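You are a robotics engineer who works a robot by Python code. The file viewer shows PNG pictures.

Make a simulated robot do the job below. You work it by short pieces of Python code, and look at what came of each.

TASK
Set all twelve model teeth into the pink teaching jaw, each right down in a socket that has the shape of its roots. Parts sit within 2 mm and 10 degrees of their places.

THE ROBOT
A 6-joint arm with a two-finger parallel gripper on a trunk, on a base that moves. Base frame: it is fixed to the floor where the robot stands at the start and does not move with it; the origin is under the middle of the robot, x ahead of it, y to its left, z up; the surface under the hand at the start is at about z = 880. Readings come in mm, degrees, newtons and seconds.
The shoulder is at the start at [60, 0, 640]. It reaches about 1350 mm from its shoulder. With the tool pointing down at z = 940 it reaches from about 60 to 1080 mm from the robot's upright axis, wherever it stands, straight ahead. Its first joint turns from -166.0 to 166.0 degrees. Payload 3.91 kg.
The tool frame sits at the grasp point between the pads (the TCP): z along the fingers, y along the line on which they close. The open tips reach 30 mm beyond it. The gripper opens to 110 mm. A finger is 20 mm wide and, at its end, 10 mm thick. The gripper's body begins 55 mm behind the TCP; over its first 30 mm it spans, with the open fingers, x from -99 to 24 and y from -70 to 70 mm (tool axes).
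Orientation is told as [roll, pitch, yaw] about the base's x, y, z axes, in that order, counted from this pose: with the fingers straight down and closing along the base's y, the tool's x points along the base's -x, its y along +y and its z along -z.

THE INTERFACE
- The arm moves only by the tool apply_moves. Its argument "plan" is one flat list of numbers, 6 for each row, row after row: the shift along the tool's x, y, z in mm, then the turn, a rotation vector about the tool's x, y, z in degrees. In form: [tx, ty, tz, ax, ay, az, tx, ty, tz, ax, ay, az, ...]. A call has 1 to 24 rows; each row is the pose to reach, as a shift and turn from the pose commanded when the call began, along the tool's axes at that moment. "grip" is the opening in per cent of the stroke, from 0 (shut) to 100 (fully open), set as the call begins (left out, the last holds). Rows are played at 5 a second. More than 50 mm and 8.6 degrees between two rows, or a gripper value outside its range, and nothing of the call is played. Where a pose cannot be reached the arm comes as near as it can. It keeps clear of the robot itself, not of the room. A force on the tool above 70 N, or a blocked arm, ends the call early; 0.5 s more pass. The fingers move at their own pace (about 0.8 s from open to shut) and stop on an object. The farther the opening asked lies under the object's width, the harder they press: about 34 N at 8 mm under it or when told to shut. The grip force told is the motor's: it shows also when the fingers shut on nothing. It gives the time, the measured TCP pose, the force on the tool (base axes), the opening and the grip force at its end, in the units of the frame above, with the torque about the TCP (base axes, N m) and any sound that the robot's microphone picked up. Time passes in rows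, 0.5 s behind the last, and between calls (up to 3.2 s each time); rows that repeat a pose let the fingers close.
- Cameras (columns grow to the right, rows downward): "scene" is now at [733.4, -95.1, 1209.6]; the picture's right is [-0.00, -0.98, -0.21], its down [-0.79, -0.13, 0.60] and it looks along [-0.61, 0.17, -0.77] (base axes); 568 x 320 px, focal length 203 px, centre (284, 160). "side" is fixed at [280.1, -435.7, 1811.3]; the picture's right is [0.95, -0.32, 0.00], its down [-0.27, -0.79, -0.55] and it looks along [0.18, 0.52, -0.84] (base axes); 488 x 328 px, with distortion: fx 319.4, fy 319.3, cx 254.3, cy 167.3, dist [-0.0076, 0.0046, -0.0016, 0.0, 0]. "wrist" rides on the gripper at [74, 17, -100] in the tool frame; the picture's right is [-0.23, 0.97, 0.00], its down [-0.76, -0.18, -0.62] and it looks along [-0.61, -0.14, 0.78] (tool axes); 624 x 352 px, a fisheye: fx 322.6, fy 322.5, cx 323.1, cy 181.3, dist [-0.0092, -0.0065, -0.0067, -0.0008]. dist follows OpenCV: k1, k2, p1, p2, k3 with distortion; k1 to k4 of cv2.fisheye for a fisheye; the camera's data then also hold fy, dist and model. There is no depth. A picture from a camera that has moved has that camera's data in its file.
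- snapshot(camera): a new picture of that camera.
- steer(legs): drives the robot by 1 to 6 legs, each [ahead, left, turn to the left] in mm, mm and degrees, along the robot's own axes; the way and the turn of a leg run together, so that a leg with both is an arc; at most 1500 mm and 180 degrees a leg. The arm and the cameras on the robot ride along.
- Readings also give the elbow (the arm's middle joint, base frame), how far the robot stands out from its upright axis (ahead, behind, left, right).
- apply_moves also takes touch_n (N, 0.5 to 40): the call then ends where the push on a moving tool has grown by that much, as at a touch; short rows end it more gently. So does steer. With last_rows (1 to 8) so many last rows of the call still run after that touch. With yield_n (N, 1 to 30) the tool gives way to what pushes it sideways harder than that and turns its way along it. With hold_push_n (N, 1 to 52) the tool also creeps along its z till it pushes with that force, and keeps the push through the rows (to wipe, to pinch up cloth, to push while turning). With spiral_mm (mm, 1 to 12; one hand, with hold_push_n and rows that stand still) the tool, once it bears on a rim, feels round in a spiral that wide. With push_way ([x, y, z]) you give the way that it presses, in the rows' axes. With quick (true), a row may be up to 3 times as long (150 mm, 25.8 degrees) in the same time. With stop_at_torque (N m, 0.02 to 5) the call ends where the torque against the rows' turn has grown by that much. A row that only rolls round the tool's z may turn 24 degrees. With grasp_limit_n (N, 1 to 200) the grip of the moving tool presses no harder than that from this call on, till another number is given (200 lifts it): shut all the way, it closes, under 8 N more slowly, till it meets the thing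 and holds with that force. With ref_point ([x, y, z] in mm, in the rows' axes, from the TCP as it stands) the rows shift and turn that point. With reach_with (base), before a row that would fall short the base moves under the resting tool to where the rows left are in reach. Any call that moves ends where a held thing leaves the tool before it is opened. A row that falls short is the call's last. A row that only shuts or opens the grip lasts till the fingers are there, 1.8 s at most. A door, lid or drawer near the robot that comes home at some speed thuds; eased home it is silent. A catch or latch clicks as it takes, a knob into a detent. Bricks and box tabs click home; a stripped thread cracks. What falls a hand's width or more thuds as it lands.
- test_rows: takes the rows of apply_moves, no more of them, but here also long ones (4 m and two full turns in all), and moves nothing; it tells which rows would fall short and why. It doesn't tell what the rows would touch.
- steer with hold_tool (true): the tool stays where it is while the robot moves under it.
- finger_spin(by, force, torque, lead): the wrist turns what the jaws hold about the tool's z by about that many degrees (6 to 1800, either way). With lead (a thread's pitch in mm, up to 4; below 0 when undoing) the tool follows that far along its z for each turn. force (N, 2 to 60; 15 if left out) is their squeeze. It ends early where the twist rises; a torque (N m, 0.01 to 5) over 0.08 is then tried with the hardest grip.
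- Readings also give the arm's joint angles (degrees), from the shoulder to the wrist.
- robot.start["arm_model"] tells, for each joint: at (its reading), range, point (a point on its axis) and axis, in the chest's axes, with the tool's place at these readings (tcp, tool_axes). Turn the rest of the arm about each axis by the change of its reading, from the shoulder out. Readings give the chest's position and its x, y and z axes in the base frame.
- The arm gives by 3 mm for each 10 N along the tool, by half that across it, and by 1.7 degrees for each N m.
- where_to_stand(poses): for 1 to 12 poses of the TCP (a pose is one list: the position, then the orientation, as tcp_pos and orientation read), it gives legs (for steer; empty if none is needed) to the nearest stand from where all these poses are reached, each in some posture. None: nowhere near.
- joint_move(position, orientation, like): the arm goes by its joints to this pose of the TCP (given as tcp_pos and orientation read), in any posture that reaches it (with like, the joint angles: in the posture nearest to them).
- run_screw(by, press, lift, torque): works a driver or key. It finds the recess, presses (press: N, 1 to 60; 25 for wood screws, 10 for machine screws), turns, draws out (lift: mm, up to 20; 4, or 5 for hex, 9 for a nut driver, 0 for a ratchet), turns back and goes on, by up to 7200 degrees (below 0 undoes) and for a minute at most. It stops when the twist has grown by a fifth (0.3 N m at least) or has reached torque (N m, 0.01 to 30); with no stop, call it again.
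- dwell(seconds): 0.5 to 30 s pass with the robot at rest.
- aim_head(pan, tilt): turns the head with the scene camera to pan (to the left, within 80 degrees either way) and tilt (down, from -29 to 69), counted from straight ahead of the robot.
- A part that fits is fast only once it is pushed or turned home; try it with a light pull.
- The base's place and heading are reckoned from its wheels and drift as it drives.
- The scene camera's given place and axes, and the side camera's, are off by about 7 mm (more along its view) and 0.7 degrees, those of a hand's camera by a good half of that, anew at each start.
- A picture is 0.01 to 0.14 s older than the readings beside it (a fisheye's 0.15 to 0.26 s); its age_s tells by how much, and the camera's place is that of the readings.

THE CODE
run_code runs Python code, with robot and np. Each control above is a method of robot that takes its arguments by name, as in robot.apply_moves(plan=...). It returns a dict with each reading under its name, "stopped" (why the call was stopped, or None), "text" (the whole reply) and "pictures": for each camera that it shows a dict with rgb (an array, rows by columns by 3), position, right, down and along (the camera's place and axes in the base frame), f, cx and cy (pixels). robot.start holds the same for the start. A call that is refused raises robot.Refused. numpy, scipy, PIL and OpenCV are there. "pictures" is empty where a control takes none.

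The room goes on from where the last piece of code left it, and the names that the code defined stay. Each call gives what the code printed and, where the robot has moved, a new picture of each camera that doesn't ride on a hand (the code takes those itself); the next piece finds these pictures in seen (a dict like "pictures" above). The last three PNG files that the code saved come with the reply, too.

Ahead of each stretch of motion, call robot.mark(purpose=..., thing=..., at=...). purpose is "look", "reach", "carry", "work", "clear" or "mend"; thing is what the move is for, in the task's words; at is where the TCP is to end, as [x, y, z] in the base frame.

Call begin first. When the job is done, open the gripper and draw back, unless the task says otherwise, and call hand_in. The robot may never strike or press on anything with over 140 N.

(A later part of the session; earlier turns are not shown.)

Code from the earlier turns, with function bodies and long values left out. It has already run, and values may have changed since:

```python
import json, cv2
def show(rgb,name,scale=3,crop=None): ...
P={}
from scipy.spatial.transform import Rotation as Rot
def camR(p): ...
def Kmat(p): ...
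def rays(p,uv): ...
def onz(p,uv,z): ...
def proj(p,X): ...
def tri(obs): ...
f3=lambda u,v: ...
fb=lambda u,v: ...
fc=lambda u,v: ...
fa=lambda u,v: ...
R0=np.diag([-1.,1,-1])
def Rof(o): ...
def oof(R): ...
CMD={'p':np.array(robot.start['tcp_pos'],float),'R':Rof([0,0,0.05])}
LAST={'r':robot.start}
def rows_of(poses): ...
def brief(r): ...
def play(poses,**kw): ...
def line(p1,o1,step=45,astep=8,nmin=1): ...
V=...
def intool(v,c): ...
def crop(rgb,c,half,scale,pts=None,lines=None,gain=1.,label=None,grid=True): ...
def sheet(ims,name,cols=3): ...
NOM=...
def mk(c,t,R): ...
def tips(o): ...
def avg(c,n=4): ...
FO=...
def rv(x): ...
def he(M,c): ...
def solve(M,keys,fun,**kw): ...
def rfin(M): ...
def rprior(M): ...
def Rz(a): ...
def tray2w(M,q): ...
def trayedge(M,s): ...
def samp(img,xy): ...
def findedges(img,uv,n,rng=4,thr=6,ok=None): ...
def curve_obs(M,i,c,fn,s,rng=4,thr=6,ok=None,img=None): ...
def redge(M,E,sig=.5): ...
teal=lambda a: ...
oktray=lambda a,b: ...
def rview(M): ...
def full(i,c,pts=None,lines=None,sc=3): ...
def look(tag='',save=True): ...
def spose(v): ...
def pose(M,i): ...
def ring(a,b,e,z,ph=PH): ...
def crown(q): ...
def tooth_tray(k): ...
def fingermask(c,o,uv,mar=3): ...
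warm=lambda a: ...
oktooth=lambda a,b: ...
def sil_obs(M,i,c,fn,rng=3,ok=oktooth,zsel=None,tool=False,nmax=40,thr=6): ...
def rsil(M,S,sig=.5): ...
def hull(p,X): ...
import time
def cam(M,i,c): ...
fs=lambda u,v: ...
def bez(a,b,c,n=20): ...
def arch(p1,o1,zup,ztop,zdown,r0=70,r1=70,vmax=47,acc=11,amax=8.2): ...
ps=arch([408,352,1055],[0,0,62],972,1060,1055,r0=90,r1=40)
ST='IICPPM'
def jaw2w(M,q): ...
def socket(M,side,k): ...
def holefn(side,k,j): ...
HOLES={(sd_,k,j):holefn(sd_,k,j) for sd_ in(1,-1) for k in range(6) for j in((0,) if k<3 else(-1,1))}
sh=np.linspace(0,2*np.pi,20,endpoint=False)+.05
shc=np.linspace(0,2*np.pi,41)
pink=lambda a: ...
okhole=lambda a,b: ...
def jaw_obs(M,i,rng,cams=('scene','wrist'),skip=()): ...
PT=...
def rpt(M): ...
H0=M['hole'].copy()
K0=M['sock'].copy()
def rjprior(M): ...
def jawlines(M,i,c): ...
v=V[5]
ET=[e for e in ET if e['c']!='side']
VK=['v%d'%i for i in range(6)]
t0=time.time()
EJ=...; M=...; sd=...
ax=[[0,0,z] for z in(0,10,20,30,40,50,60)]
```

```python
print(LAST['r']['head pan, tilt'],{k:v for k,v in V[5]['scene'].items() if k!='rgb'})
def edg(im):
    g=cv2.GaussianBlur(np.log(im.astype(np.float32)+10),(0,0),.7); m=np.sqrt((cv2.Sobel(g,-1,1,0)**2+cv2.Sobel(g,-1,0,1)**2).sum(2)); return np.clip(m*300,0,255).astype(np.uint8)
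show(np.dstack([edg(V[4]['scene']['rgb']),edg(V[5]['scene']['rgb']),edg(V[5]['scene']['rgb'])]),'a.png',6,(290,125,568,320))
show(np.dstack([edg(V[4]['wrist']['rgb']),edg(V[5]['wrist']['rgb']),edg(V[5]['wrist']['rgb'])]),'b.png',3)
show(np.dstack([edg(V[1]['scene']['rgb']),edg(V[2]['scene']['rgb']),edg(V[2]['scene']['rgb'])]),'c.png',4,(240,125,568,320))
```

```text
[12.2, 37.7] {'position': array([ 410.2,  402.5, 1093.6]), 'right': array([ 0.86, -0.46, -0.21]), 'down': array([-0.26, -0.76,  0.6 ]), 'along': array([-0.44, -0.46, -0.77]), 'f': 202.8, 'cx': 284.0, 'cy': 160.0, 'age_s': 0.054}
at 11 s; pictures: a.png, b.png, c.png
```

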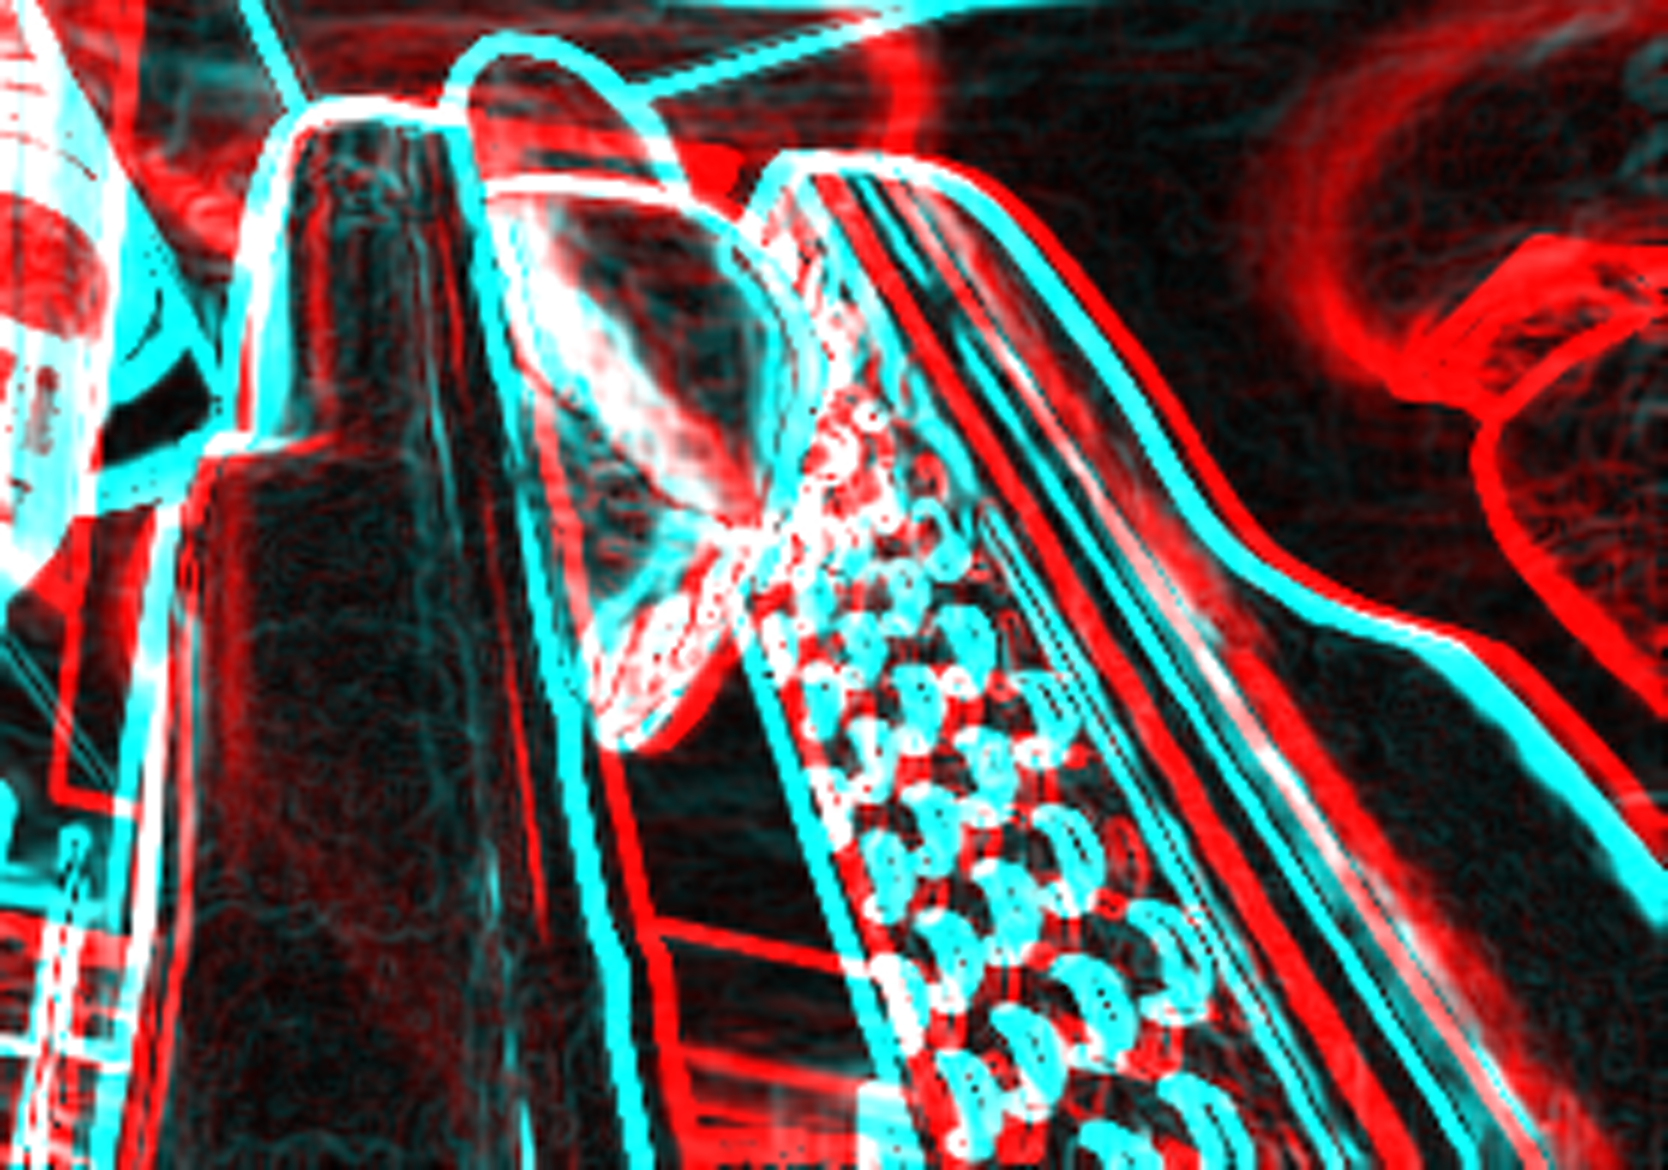

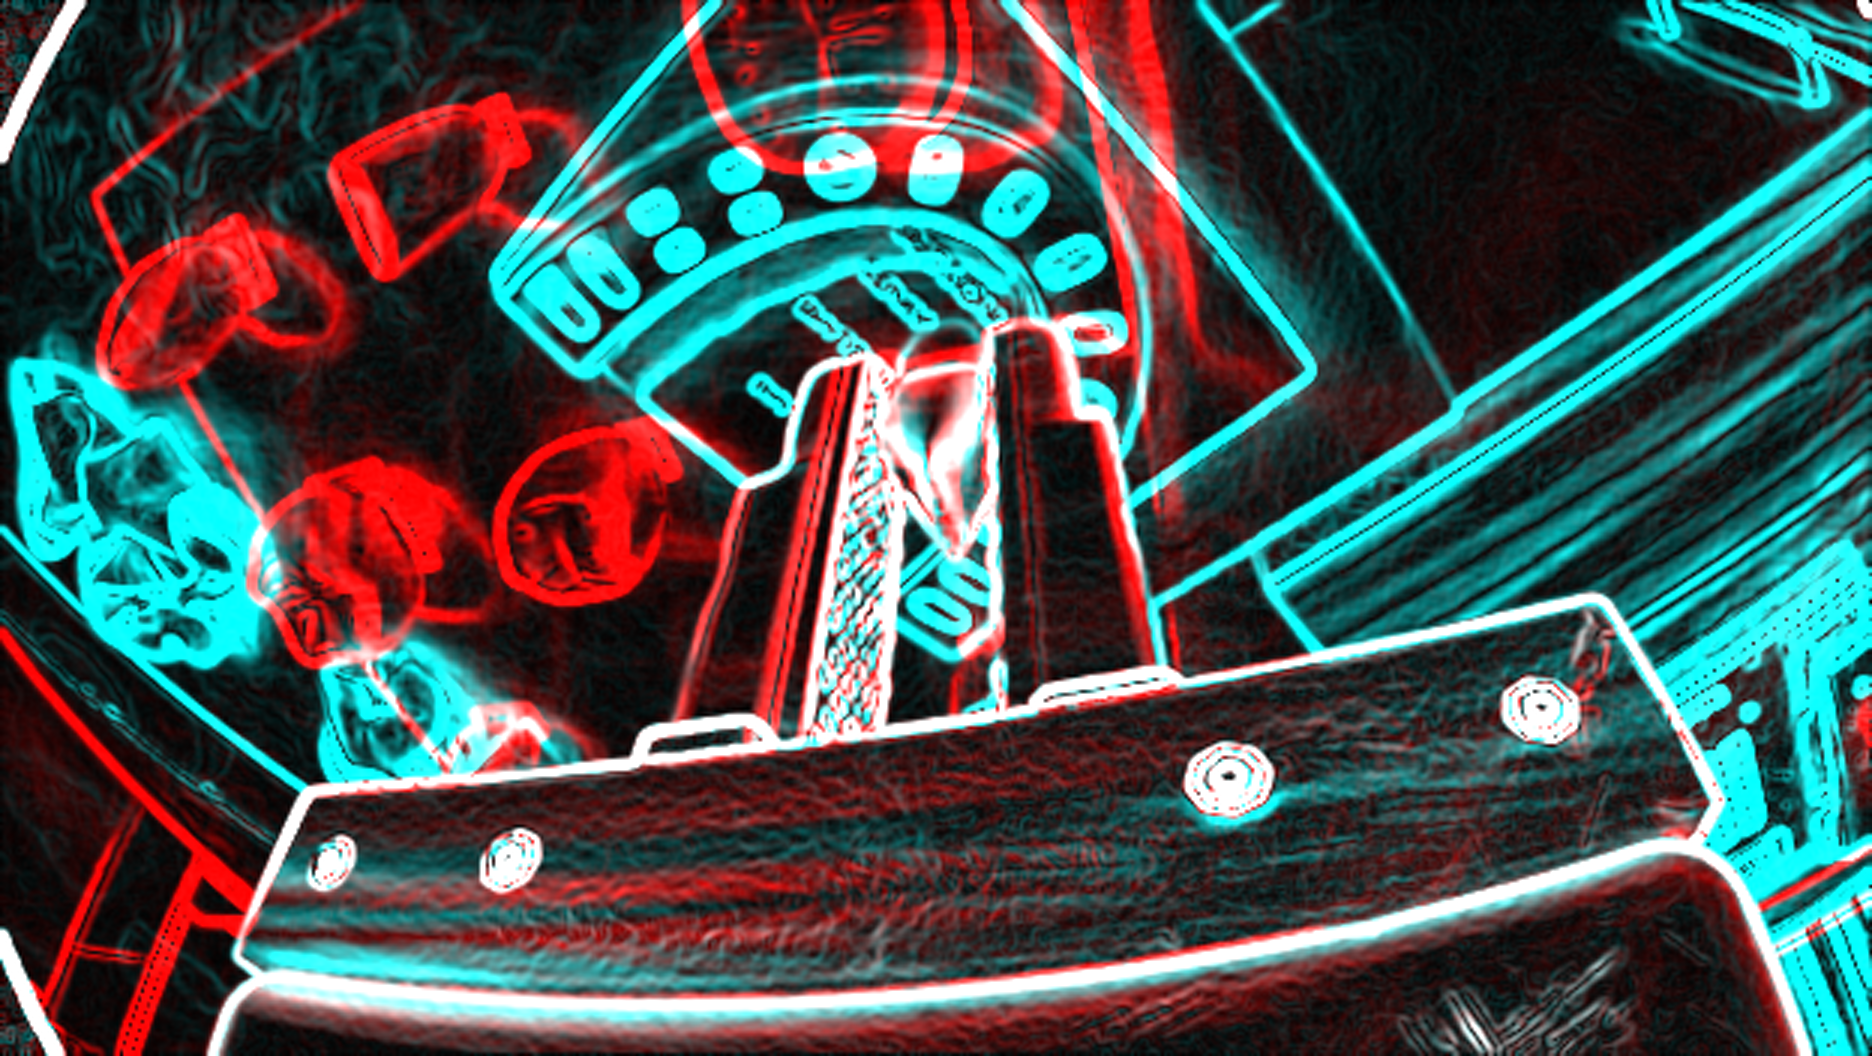

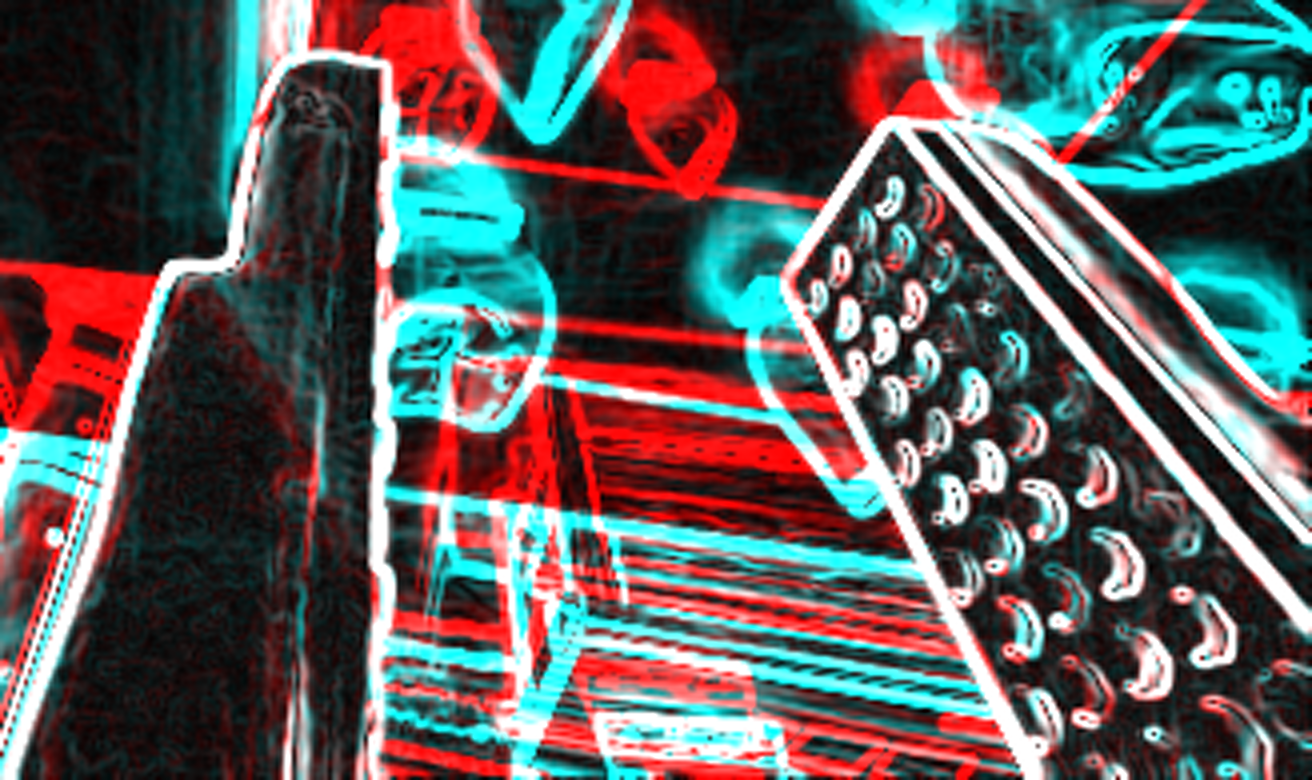

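```python
for i in range(5): V[i]['sk']='scene'
V[5]['sk']='scene1'; CUR={'sk':'scene'}
def he(M,c,i=None):
    k=c if c=='wrist' else (V[i].setdefault('sk',CUR['sk']) if i is not None else CUR['sk'])
    return NOM[c][0]+M[k][:3], rv(M[k][3:])@NOM[c][1]
def cam(M,i,c,tool=False):
    if c=='side': return mk(c,P['side']['position']+M['side'][:3],rv(M['side'][3:])@camR(P['side']))
    t,Q=he(M,c,i)
    if i is None or tool: return mk(c,t,Q)
    p,R=pose(M,i); return mk(c,p+R@t,R@Q)
_camR=camR
def camR(p): return p['R'] if 'R' in p else _camR(p)
PI={c:{k:v for k,v in P[c].items() if k!='rgb'} for c in P}
def mk(c,t,R):
    p=dict(PI[c]); p['position']=np.array(t); p['right'],p['down'],p['along']=R.T; p['R']=R; return p
def curve_obs(M,i,c,fn,s,rng=4,thr=6,ok=None,tool=False):
    p=cam(M,i,c,tool); X=fn(M,s); vis=(X-p['position'])@p['along']>20; s=s[vis]; X=X[vis]
    uv=proj(p,X); d=proj(p,fn(M,s+1e-4))-uv; d/=np.linalg.norm(d,axis=1,keepdims=True); n=np.c_[d[:,1],-d[:,0]]
    k,q=findedges(V[i][c]['rgb'],uv,n,rng,thr,ok)
    return dict(i=i,c=c,fn=fn,s=s[k],uv=q,n=n[k],tool=tool)
def redge(M,E,sig=.5):
    cc={};out=[np.zeros(0)]
    for e in E:
        if not len(e['s']): continue
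        k=(e['i'],e['c'],e.get('tool',False))
        if k not in cc: cc[k]=cam(M,*k)
        out.append(((proj(cc[k],e['fn'](M,e['s']))-e['uv'])*e['n']).sum(1)/e.get('sig',sig))
    return np.concatenate(out)
def rfin(M):
    C={c:cam(M,0,c,True) for c in NOM}
    return np.concatenate([(proj(C[c],[sx*M['fin'][0],sy*(o/2+M['fin'][2]),M['fin'][1]])[0]-uv)/.5 for o,c,sy,sx,uv in FO])
M,sd,s=solve(M,['scene','wrist','fin','tray']+VK[:5],lambda M:np.r_[rfin(M),rprior(M),rview(M),redge(M,ET)],loss='soft_l1')
print(M['scene'],M['wrist'])
# finger outline pieces as seen in view 4 (3x picture coordinates), with the tool-x plane each lies in
SEG=[(1,-9.6,(1084,431),(1106,434)),(1,-7,(1008,480),(996,570)),(1,-7,(970,630),(952,750)),(1,-7,(947,790),(942,945)),(1,-9.6,(1180,770),(1194,840)),(1,-8,(988,595),(1015,595)),
     (-1,9.6,(1268,725),(1350,940)),(-1,-9.6,(1285,453),(1330,456)),(-1,-9,(1390,492),(1470,618)),(-1,-9,(1530,673),(1600,694)),(-1,-9,(1640,718),(1690,776)),(-1,-9.6,(1340,565),(1560,935))]
p4=cam(M,4,'scene',True); FS=[]
for sy,xp,a,b in SEG:
    a=np.array(f3(*a));b=np.array(f3(*b)); t=np.linspace(0,1,8)[:,None]; uv=a+(b-a)*t; d=(b-a)/np.linalg.norm(b-a); n=np.tile([d[1],-d[0]],(8,1))
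    k,q=findedges(V[4]['scene']['rgb'],uv,n,2,3)
    if len(k)<4: print('miss',a); continue
    off=((q-uv[k])*n[k]).sum(1); co=np.polyfit(t[k,0],off,1); print(len(k),co,np.std(off-np.polyval(co,t[k,0])))
    e=np.array([a+n[0]*np.polyval(co,0),b+n[0]*np.polyval(co,1)]); dd=rays(p4,e); X=p4['position']+dd*((xp-p4['position'][0])/dd[:,0])[:,None]
    X[:,1]-=sy*16.7/2; FS.append((sy,X)); print('   ',X.ravel())
def fin_obs(M,i,rng):
    E=[];o=V[i]['open']
    for sy,X in FS:
        f=lambda M,s,X=X,sy=sy,o=o,i=i:X[0]+(X[1]-X[0])*s[:,None]+[0,sy*(o+M.get('o%d'%i,[0])[0])/2,0]
        E.append(curve_obs(M,i,'scene',f,np.linspace(0,1,6),rng,4,tool=True))
    return E
M['scene1']=M['scene'].copy()
PP=[((1110,433),(1095,436)),((1278,453),(1263,457)),((1620,700),(1597,700)),((980,597),(962,599))]
dd=rays(p4,[f3(*a) for a,b in PP]); XP=p4['position']+dd*((-9-p4['position'][0])/dd[:,0])[:,None]
M,sd,s=solve(M,['scene1','jaw'],lambda M:np.r_[(proj(cam(M,5,'scene',True),XP)-[f3(*b) for a,b in PP]).ravel()/.3,redge(M,EJ),(M['scene1']-M['scene'])/2],loss='soft_l1')
for it in range(2):
    EJ=jaw_obs(M,5,2); EF=fin_obs(M,5,2)
    M,sd,s=solve(M,['scene','scene1','wrist','fin','tray','jaw','sock','hole']+VK,lambda M:np.r_[rfin(M),rprior(M),rview(M),redge(M,ET+EJ+EF),rjprior(M)],loss='soft_l1',max_nfev=10,x_scale='jac')
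    print(len(EJ),np.std(redge(M,EJ))*.5,np.std(redge(M,ET))*.5,np.std(rfin(M))*.5,np.std(redge(M,EF))*.5)
for k in sd: print(k,M[k],sd[k])
print([np.round(redge(M,[e]).mean()*.5,2) for e in EF if len(e['s'])])
CUR['sk']='scene1'
```

```text
[-5.08  5.38  3.35 -0.16 -0.45 -0.  ] [-4.13  4.46  1.8   0.18  0.11  0.05]
8 [0.05 0.16] 0.1446355533455521
    [-9.6   3.33 30.37 -9.6   0.82 30.28]
7 [-0.85 -0.53] 0.2017613589361618
    [-7.   11.89 22.02 -7.   12.98  7.29]
8 [-1.24  0.23] 0.9588196913156046
    [ -7.    14.49  -0.44  -7.    15.33 -11.6 ]
6 [ 3.4  -1.85] 0.6898533527795647
    [ -7.    15.56 -14.59  -7.    14.39 -23.27]
8 [ 0.15 -0.56] 0.07778878294925885
    [ -9.6    0.61 -11.3   -9.6    0.62 -15.66]
7 [-1.23  0.27] 0.19137436905268274
    [-8.   13.3   3.09 -8.   10.95  3.16]
5 [-2.12 -0.53] 0.10135553349722815
    [  9.6   -0.66   7.62   9.6   -0.71 -11.46]
8 [ 0.15 -0.36] 0.540657742113392
    [-9.6  -1.77 30.12 -9.6  -6.55 30.66]
miss [463.   163.67]
8 [-1.47  1.15] 0.42769762810383766
    [ -9.   -11.01   3.3   -9.   -14.56   1.83]
7 [ 0.8  -0.12] 0.14841025795375143
    [ -9.   -15.96   0.22  -9.   -16.09  -3.93]
8 [-1.03  1.36] 0.5166450330050002
    [ -9.6   -1.14  12.3   -9.6   -1.01 -16.47]
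24 0.17820837178607618 0.19949709512867 0.4126960540195048 0.7570316404722829
24 0.1642753335049032 0.20134679088914464 0.4707727315739447 0.589759326147578
scene [-5.44  5.3   2.57 -0.35 -0.43  0.01] [0.28 0.21 0.36 0.1  0.13 0.1 ]
scene1 [-5.8   4.2   3.48 -0.06 -0.18  0.09] [0.15 0.09 0.19 0.08 0.15 0.09]
wrist [-3.41  3.87  0.68 -0.1   0.01 -0.05] [0.32 0.36 0.4  0.11 0.08 0.09]
fin [ 9.71 29.75  0.84] [0.09 0.34 0.16]
tray [ 524.89 -257.59  902.92   -6.13  240.6   180.49] [0.38 0.41 0.81 0.11 0.6  0.51]
jaw [397.12 376.56 921.8    1.37] [0.57 0.59 0.85 0.12]
sock [-0.   10.69 78.7   8.55 30.38 55.98 25.01 47.17 36.86 46.47 59.67 23.98 69.27 67.83 15.47 98.81 74.08  8.62] [0.01 0.07 1.17 0.11 0.14 1.42 0.15 0.2  4.99 0.21 0.23 0.59 0.29 0.27 0.59 0.4  0.3  0.4 ]
hole [4.53 7.49 3.13 0.   7.3  7.23 2.01 0.   5.11 3.73 2.99 6.2  4.39 9.7  3.2  8.22] [0.07 0.07 0.21 2.   0.15 0.15 0.14 2.   0.07 0.06 0.25 0.05 0.07 0.1  0.25 0.06]
v0 [ 0.09 -0.28 -0.23  0.01 -0.01  0.02] [0.46 0.48 0.52 0.07 0.07 0.07]
v1 [-0.09 -0.23 -0.34  0.01  0.   -0.  ] [0.36 0.34 0.47 0.07 0.07 0.07]
v2 [ 0.13  0.12  1.34 -0.02  0.03  0.02] [0.33 0.29 0.58 0.08 0.08 0.07]
v3 [-0.04  0.27  0.86 -0.02  0.03  0.  ] [0.31 0.3  0.6  0.08 0.08 0.07]
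v4 [-0.1   0.1  -0.7  -0.01  0.01 -0.01] [0.31 0.3  0.59 0.07 0.08 0.07]
v5 [-0.   -0.   -0.    0.07 -0.    0.  ] [0.5  0.5  0.5  0.09 0.08 0.08]
[np.float64(0.12), np.float64(-0.43), np.float64(-0.04), np.float64(0.33), np.float64(-0.11), np.float64(-0.37), np.float64(0.03), np.float64(0.09), np.float64(0.03), np.float64(-0.3), np.float64(0.87)]
at 11 s; pictures: none, as the robot has not moved
```

```python
def root(ty,q):
    # a0,b0,a1,b1,a2,b2,a3,b3,zs,L,e,d
    zs,L,e,d=q[8:12]; z=np.array([3,-zs,-zs-(L-zs)*.6,-L]); X=ring(np.abs(q[0:8:2]),np.abs(q[1:8:2]),e,z)
    if ty in'IC': return [X]
    o=np.array([d,0,0] if ty=='M' else [0,d,0]); return [X+o,X-o]
M['rI']=np.array([4,7,3.8,6.6,2.6,4.4,1,2,11,20,3,0.]); RT0={'I':M['rI'].copy()}
def held(h,X): return ((np.array(X,float).reshape(-1,3)-[0,0,14])@R0.T)@rv(h[3:]).T+h[:3]
def fingermask(c,o,uv,mar=3,i=None,sides=(1,-1)):
    p=cam(M,i,c,True); bad=np.zeros(len(uv),bool)
    for sy in sides:
        for z0,z1,th in[(30,3,12.5),(3,-28 if c=='scene' else -55,16)]:
            X=np.array([[x*(1 if y<1 else .8),sy*(o/2+y),z] for x in(-10,10) for y in(.6,th) for z in np.linspace(z0,z1,5)])
            h=cv2.convexHull(proj(p,X).astype(np.float32))
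            bad|=np.array([cv2.pointPolygonTest(h,(float(u),float(w)),True)>-mar for u,w in uv],bool)
    if c=='wrist': bad|=(uv[:,1]>np.interp(uv[:,0],[100,270,400,535],[260,243,222,195]))&(uv[:,0]>80)&(uv[:,0]<575)
    return bad
def inside(h,uv,mar): return np.array([cv2.pointPolygonTest(h.astype(np.float32),(float(u),float(w)),True)>-mar for u,w in uv],bool)
def sil_obs(M,i,c,fn,rng=3,ok=oktooth,zsel=None,tool=False,nmax=40,thr=6,occ=(),sides=(1,-1),sp=2.5):
    p=cam(M,i,c,tool); X=fn(M)
    if ((X-p['position'])@p['along']).min()<15: return None
    uv=proj(p,X); hi=cv2.convexHull(uv.astype(np.float32),returnPoints=False).ravel(); h=uv[np.r_[hi,hi[0]]]
    seg=np.diff(h,axis=0); L=np.linalg.norm(seg,axis=1)+1e-9; cs=np.r_[0,np.cumsum(L)]
    t=np.linspace(0,cs[-1],int(min(nmax,cs[-1]/sp)),endpoint=False); j=np.searchsorted(cs,t,side='right')-1
    q=h[j]+seg[j]*((t-cs[j])/L[j])[:,None]; n=np.c_[seg[j,1],-seg[j,0]]/L[j][:,None]
    n*=np.sign(((q-uv.mean(0))*n).sum(1))[:,None]
    keep=~fingermask(c,V[i]['open'],q,2.5,i,sides)
    if zsel is not None: keep&=zsel(hi[j])&zsel(np.r_[hi,hi[0]][j+1])
    for o in occ: keep&=~inside(hull(p,o(M)),q,1)
    q,n=q[keep],n[keep]
    if len(q)==0: return None
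    k,e=findedges(V[i][c]['rgb'],q,n,rng,thr,ok)
    if len(k)<3: return None
    return dict(i=i,c=c,fn=fn,uv=e,n=n[k],tool=tool)
def rsil(M,S,sig=.5):
    out=[np.zeros(0)];cc={};xx={}
    for e in S:
        kk=(e['i'],e['c'],e['tool'])
        if kk not in cc: cc[kk]=cam(M,*kk)
        if id(e['fn']) not in xx: xx[id(e['fn'])]=e['fn'](M)
        uv=proj(cc[kk],xx[id(e['fn'])]); out.append(((uv@e['n'].T).max(0)-(e['uv']*e['n']).sum(1))/e.get('sig',sig))
    return np.concatenate(out)
yel=lambda a:a[2]<.72*a[0] and a[1]>.66*a[0]
okroot=lambda a,b: yel(a) and not yel(b)
def heldfns(ty,key):
    cf=lambda M:held(M[key],crown(M['c'+ty]))
    rf=[(lambda M,j=j:held(M[key],root(ty,M['r'+ty])[j])) for j in range(1 if ty in'IC' else 2)]
    return cf,rf
def fit_held(i,ty,hz,shape=False,h0=None,rngs=(3,2,1.5)):
    global M
    key='h%d'%i; hp=np.array([0,0,hz,0,0,0.]); M[key]=hp.copy() if h0 is None else h0.copy(); cf,rf=heldfns(ty,key)
    for rng in rngs:
        S=[]
        for c in NOM:
            e=sil_obs(M,i,c,cf,rng,ok=None,zsel=lambda j:j>=36*4,tool=True,sides=(1,),nmax=70)
            if e: e['sig']=1.; S.append(e)
            for f in rf:
                e=sil_obs(M,i,c,f,rng,ok=okroot,tool=True,occ=[cf]+[g for g in rf if g is not f],sides=(1,),nmax=90,sp=1.5,zsel=None)
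                if e: S.append(e)
        def fun(M):
            r=[rsil(M,S),(M[key]-hp)/[2,.6,1,3,2,2]]
            if shape: r+=[(M['r'+ty]-RT0[ty])/[.3,.3,.3,.3,.7,.7,.7,.7,3,2,.3,.2]]
            return np.concatenate(r)
        M,sd,s=solve(M,[key]+(['r'+ty] if shape else []),fun,loss='soft_l1',max_nfev=15)
    tip=held(M[key],[0,0,-M['r'+ty][9]])[0]
    print('held',M[key],'sd',sd[key],'tip',tip,'n',[len(e['uv']) for e in S],'rms',np.round([np.std(rsil(M,[e]))*e.get('sig',.5) for e in S],2))
    if shape: print('root',M['r'+ty])
    V[i]['S']=S; V[i]['ty']=ty; return M[key]
def show_held(i,name='b.png',jaw=True):
    ty=V[i]['ty']; cf,rf=heldfns(ty,'h%d'%i); ims=[]
    for c,cen,hf,sc in[('scene',(392,175),(68,80),7),('wrist',(312,135),(53,62),9)]:
        p=cam(M,i,c,True); pts=[e['uv'] for e in V[i]['S'] if e['c']==c]
        L=[(hull(p,f(M)),(0,200,255)) for f in[cf]+rf]+(jawlines(M,i,c) if jaw else [])
        ims.append(crop(V[i][c]['rgb'],cen,hf,sc,pts=np.vstack(pts) if pts else None,lines=L,gain=1.3))
    sheet(ims,name,2)
h=fit_held(5,'I',22.5,shape=True); show_held(5)
print(socket(M,1,0))
```

```text
held [-0.65  0.   21.46  1.04  0.35 -0.93] sd [0.15 0.09 0.18 0.23 0.28 0.87] tip [-0.44 -0.64 56.89] n [23, 36, 22, 24] rms [0.59 0.26 0.42 0.23]
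root [ 4.    7.    3.8   6.8   2.71  4.65  0.75  2.12  8.95 21.44  3.    0.  ]
(array([396.87, 387.25, 921.8 ]), np.float64(80.07610879611946))
at 11 s; pictures: b.png
```

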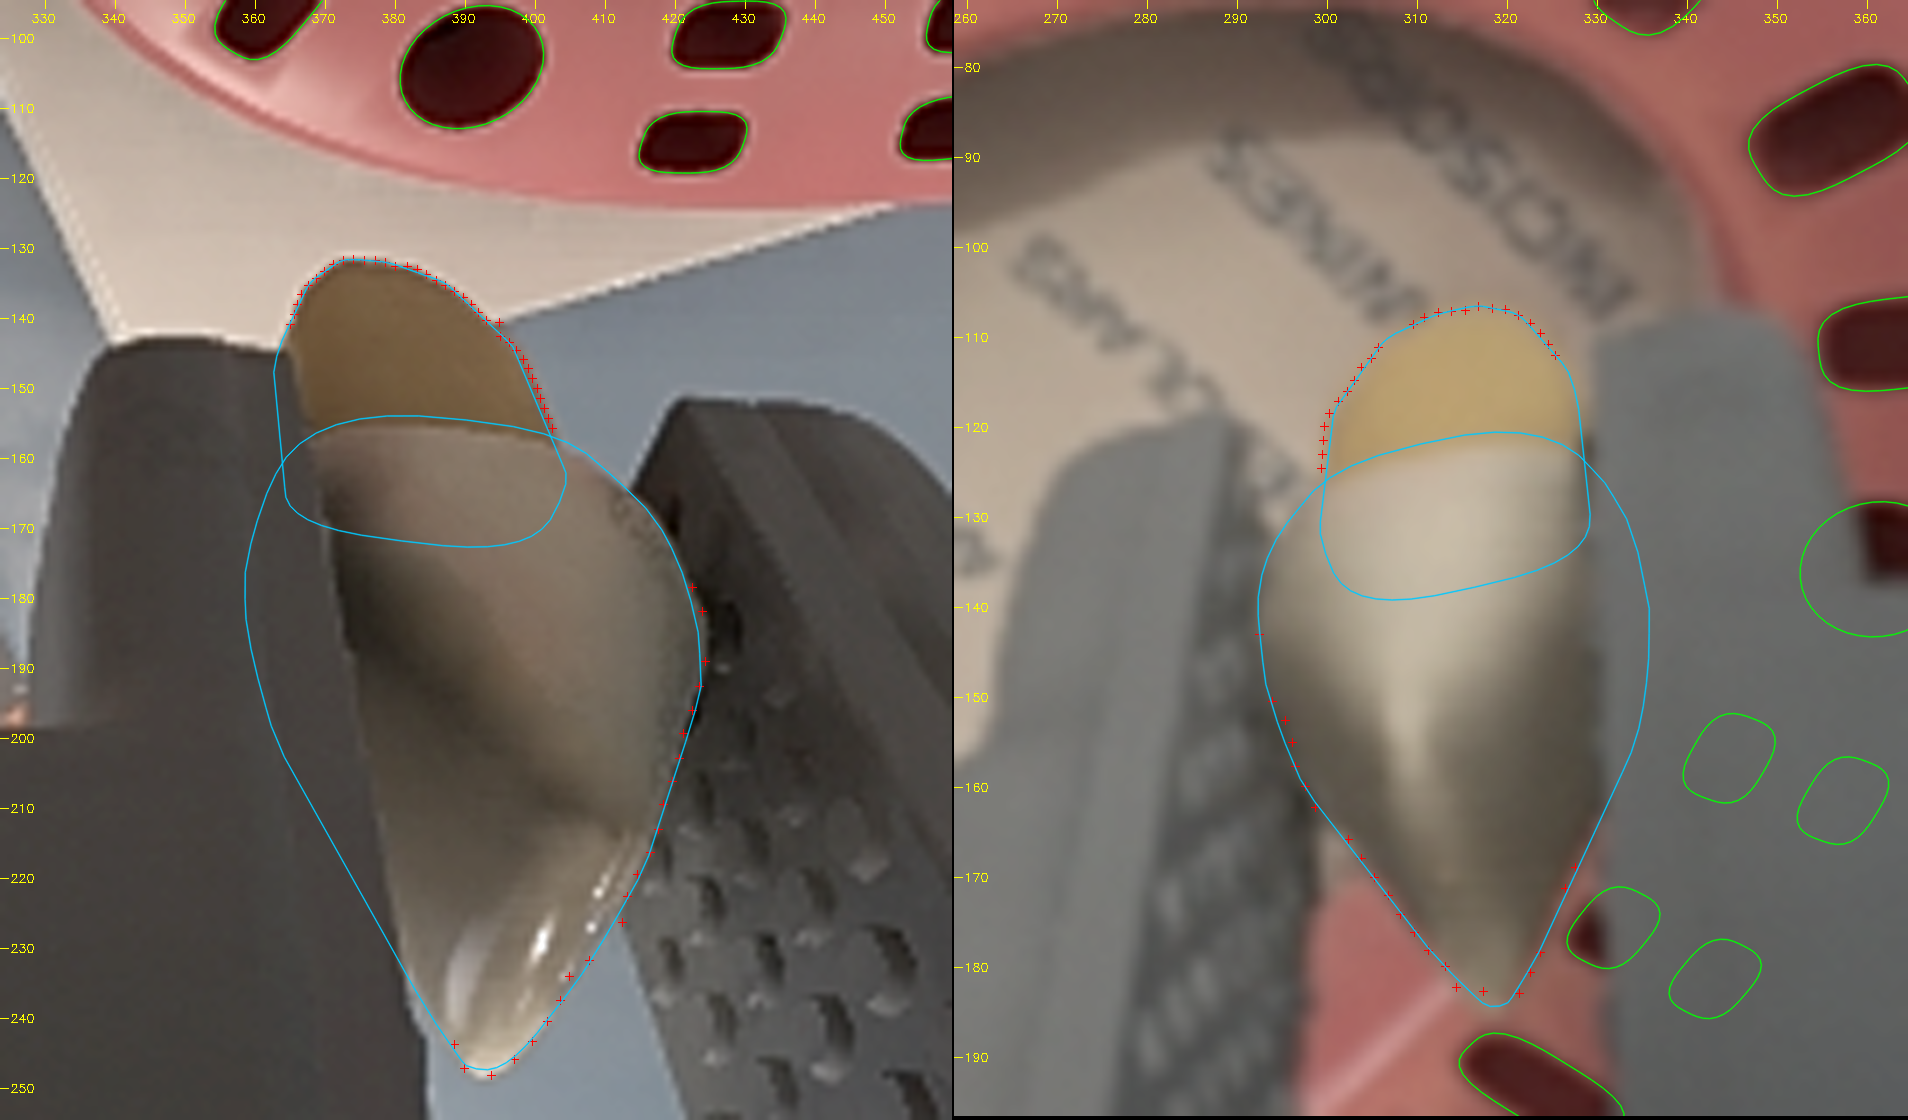

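```python
def target(i,h,side,k,height,yaw=None,ori=None,zr=-9):
    """command that puts the held root on the socket's axis; height = tooth zero level above the gum"""
    X,a=socket(M,side,k); p,R=pose(M,i); cp,cR=V[i]['cmd']; dR=R@cR.T
    o=np.array([0,0,a if yaw is None else yaw]) if ori is None else np.array(ori)
    Ra=dR@Rof(o); q=held(h,[0,0,zr])[0]
    return X+[0,0,height+zr]-Ra@q-(p-cp),o
p,o=target(5,M['h5'],1,0,28); print(p,o)
r=play(line(p,o,nmin=5))
v=look('hover L1')
def fit_pose(i,skip=(),rngs=(4,2,1.5)):
    global M
    k='v%d'%i; M[k]=np.zeros(6)
    for rng in rngs:
        E=jaw_obs(M,i,rng,skip=skip)
        M,sd,s=solve(M,[k],lambda M:np.r_[redge(M,E),M[k]/[1,1,1,.15,.15,.15]],loss='soft_l1',max_nfev=15)
    V[i]['EJ']=E
    print('pose corr',M[k],'sd',sd[k],{c:(sum(len(e['s']) for e in E if e['c']==c),round(float(np.sqrt(np.mean(np.r_[0,redge(M,[e for e in E if e['c']==c])]**2)))*.5,2)) for c in NOM})
    EF=fin_obs(M,i,3); V[i]['EF']=EF; print('finger check',np.array([np.median(redge(M,[e]))*.5 for e in EF if len(e['s'])]))
def report(i,side,k):
    X,a=socket(M,side,k); p,R=pose(M,i); h=M['h%d'%i]; L=M['r'+V[i]['ty']][9]
    W=held(h,[[0,0,-L],[0,0,-9],[0,0,0],[0,0,30]])@R.T+p-X; W=W@Rz(a)
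    print('tip',W[0],'shoulder',W[1],'zero',W[2],'top',W[3],'tooth rot',Rot.from_matrix(Rz(a).T@R@rv(h[3:])@R0).as_rotvec(degrees=True),'act-cmd',p-V[i]['cmd'][0])
fit_pose(6); fit_held(6,'I',21.5,h0=M['h5']); report(6,1,0); show_held(6)
```

```text
[397.05 384.73 985.45] [ 0.    0.   80.08]
t 12.9 tcp [395.3, 386.0, 986.5] [-0.2, 0.0, 79.8] F [-0.7, -0.2, -0.3] T [-0.01, -0.01, 0.04] open 16.7 20.4 stop None {}
view 6 hover L1
pose corr [ 0.5  -0.8   0.08  0.08  0.14  0.  ] sd [0.1  0.1  0.12 0.08 0.09 0.03] {'scene': (52, 0.47), 'wrist': (202, 0.18)}
finger check [-0.31  0.23  0.98  0.73  1.09 -1.26  0.67 -0.36 -0.19 -0.01  1.91]
held [-0.85  0.16 21.55  1.3   0.76  0.67] sd [0.15 0.07 0.14 0.2  0.31 1.04] tip [-0.37 -0.64 56.98] n [24, 8, 21, 26] rms [0.65 0.38 0.51 0.4 ]
tip [-0.61 -0.68  7.15] shoulder [-0.45 -0.4  19.58] zero [-0.34 -0.2  28.58] top [ 0.04  0.47 58.57] tooth rot [-1.28  0.71 -0.91] act-cmd [-0.31  1.49  0.48]
at 13 s; pictures: scene, side, s.png, w.png, b.png
```

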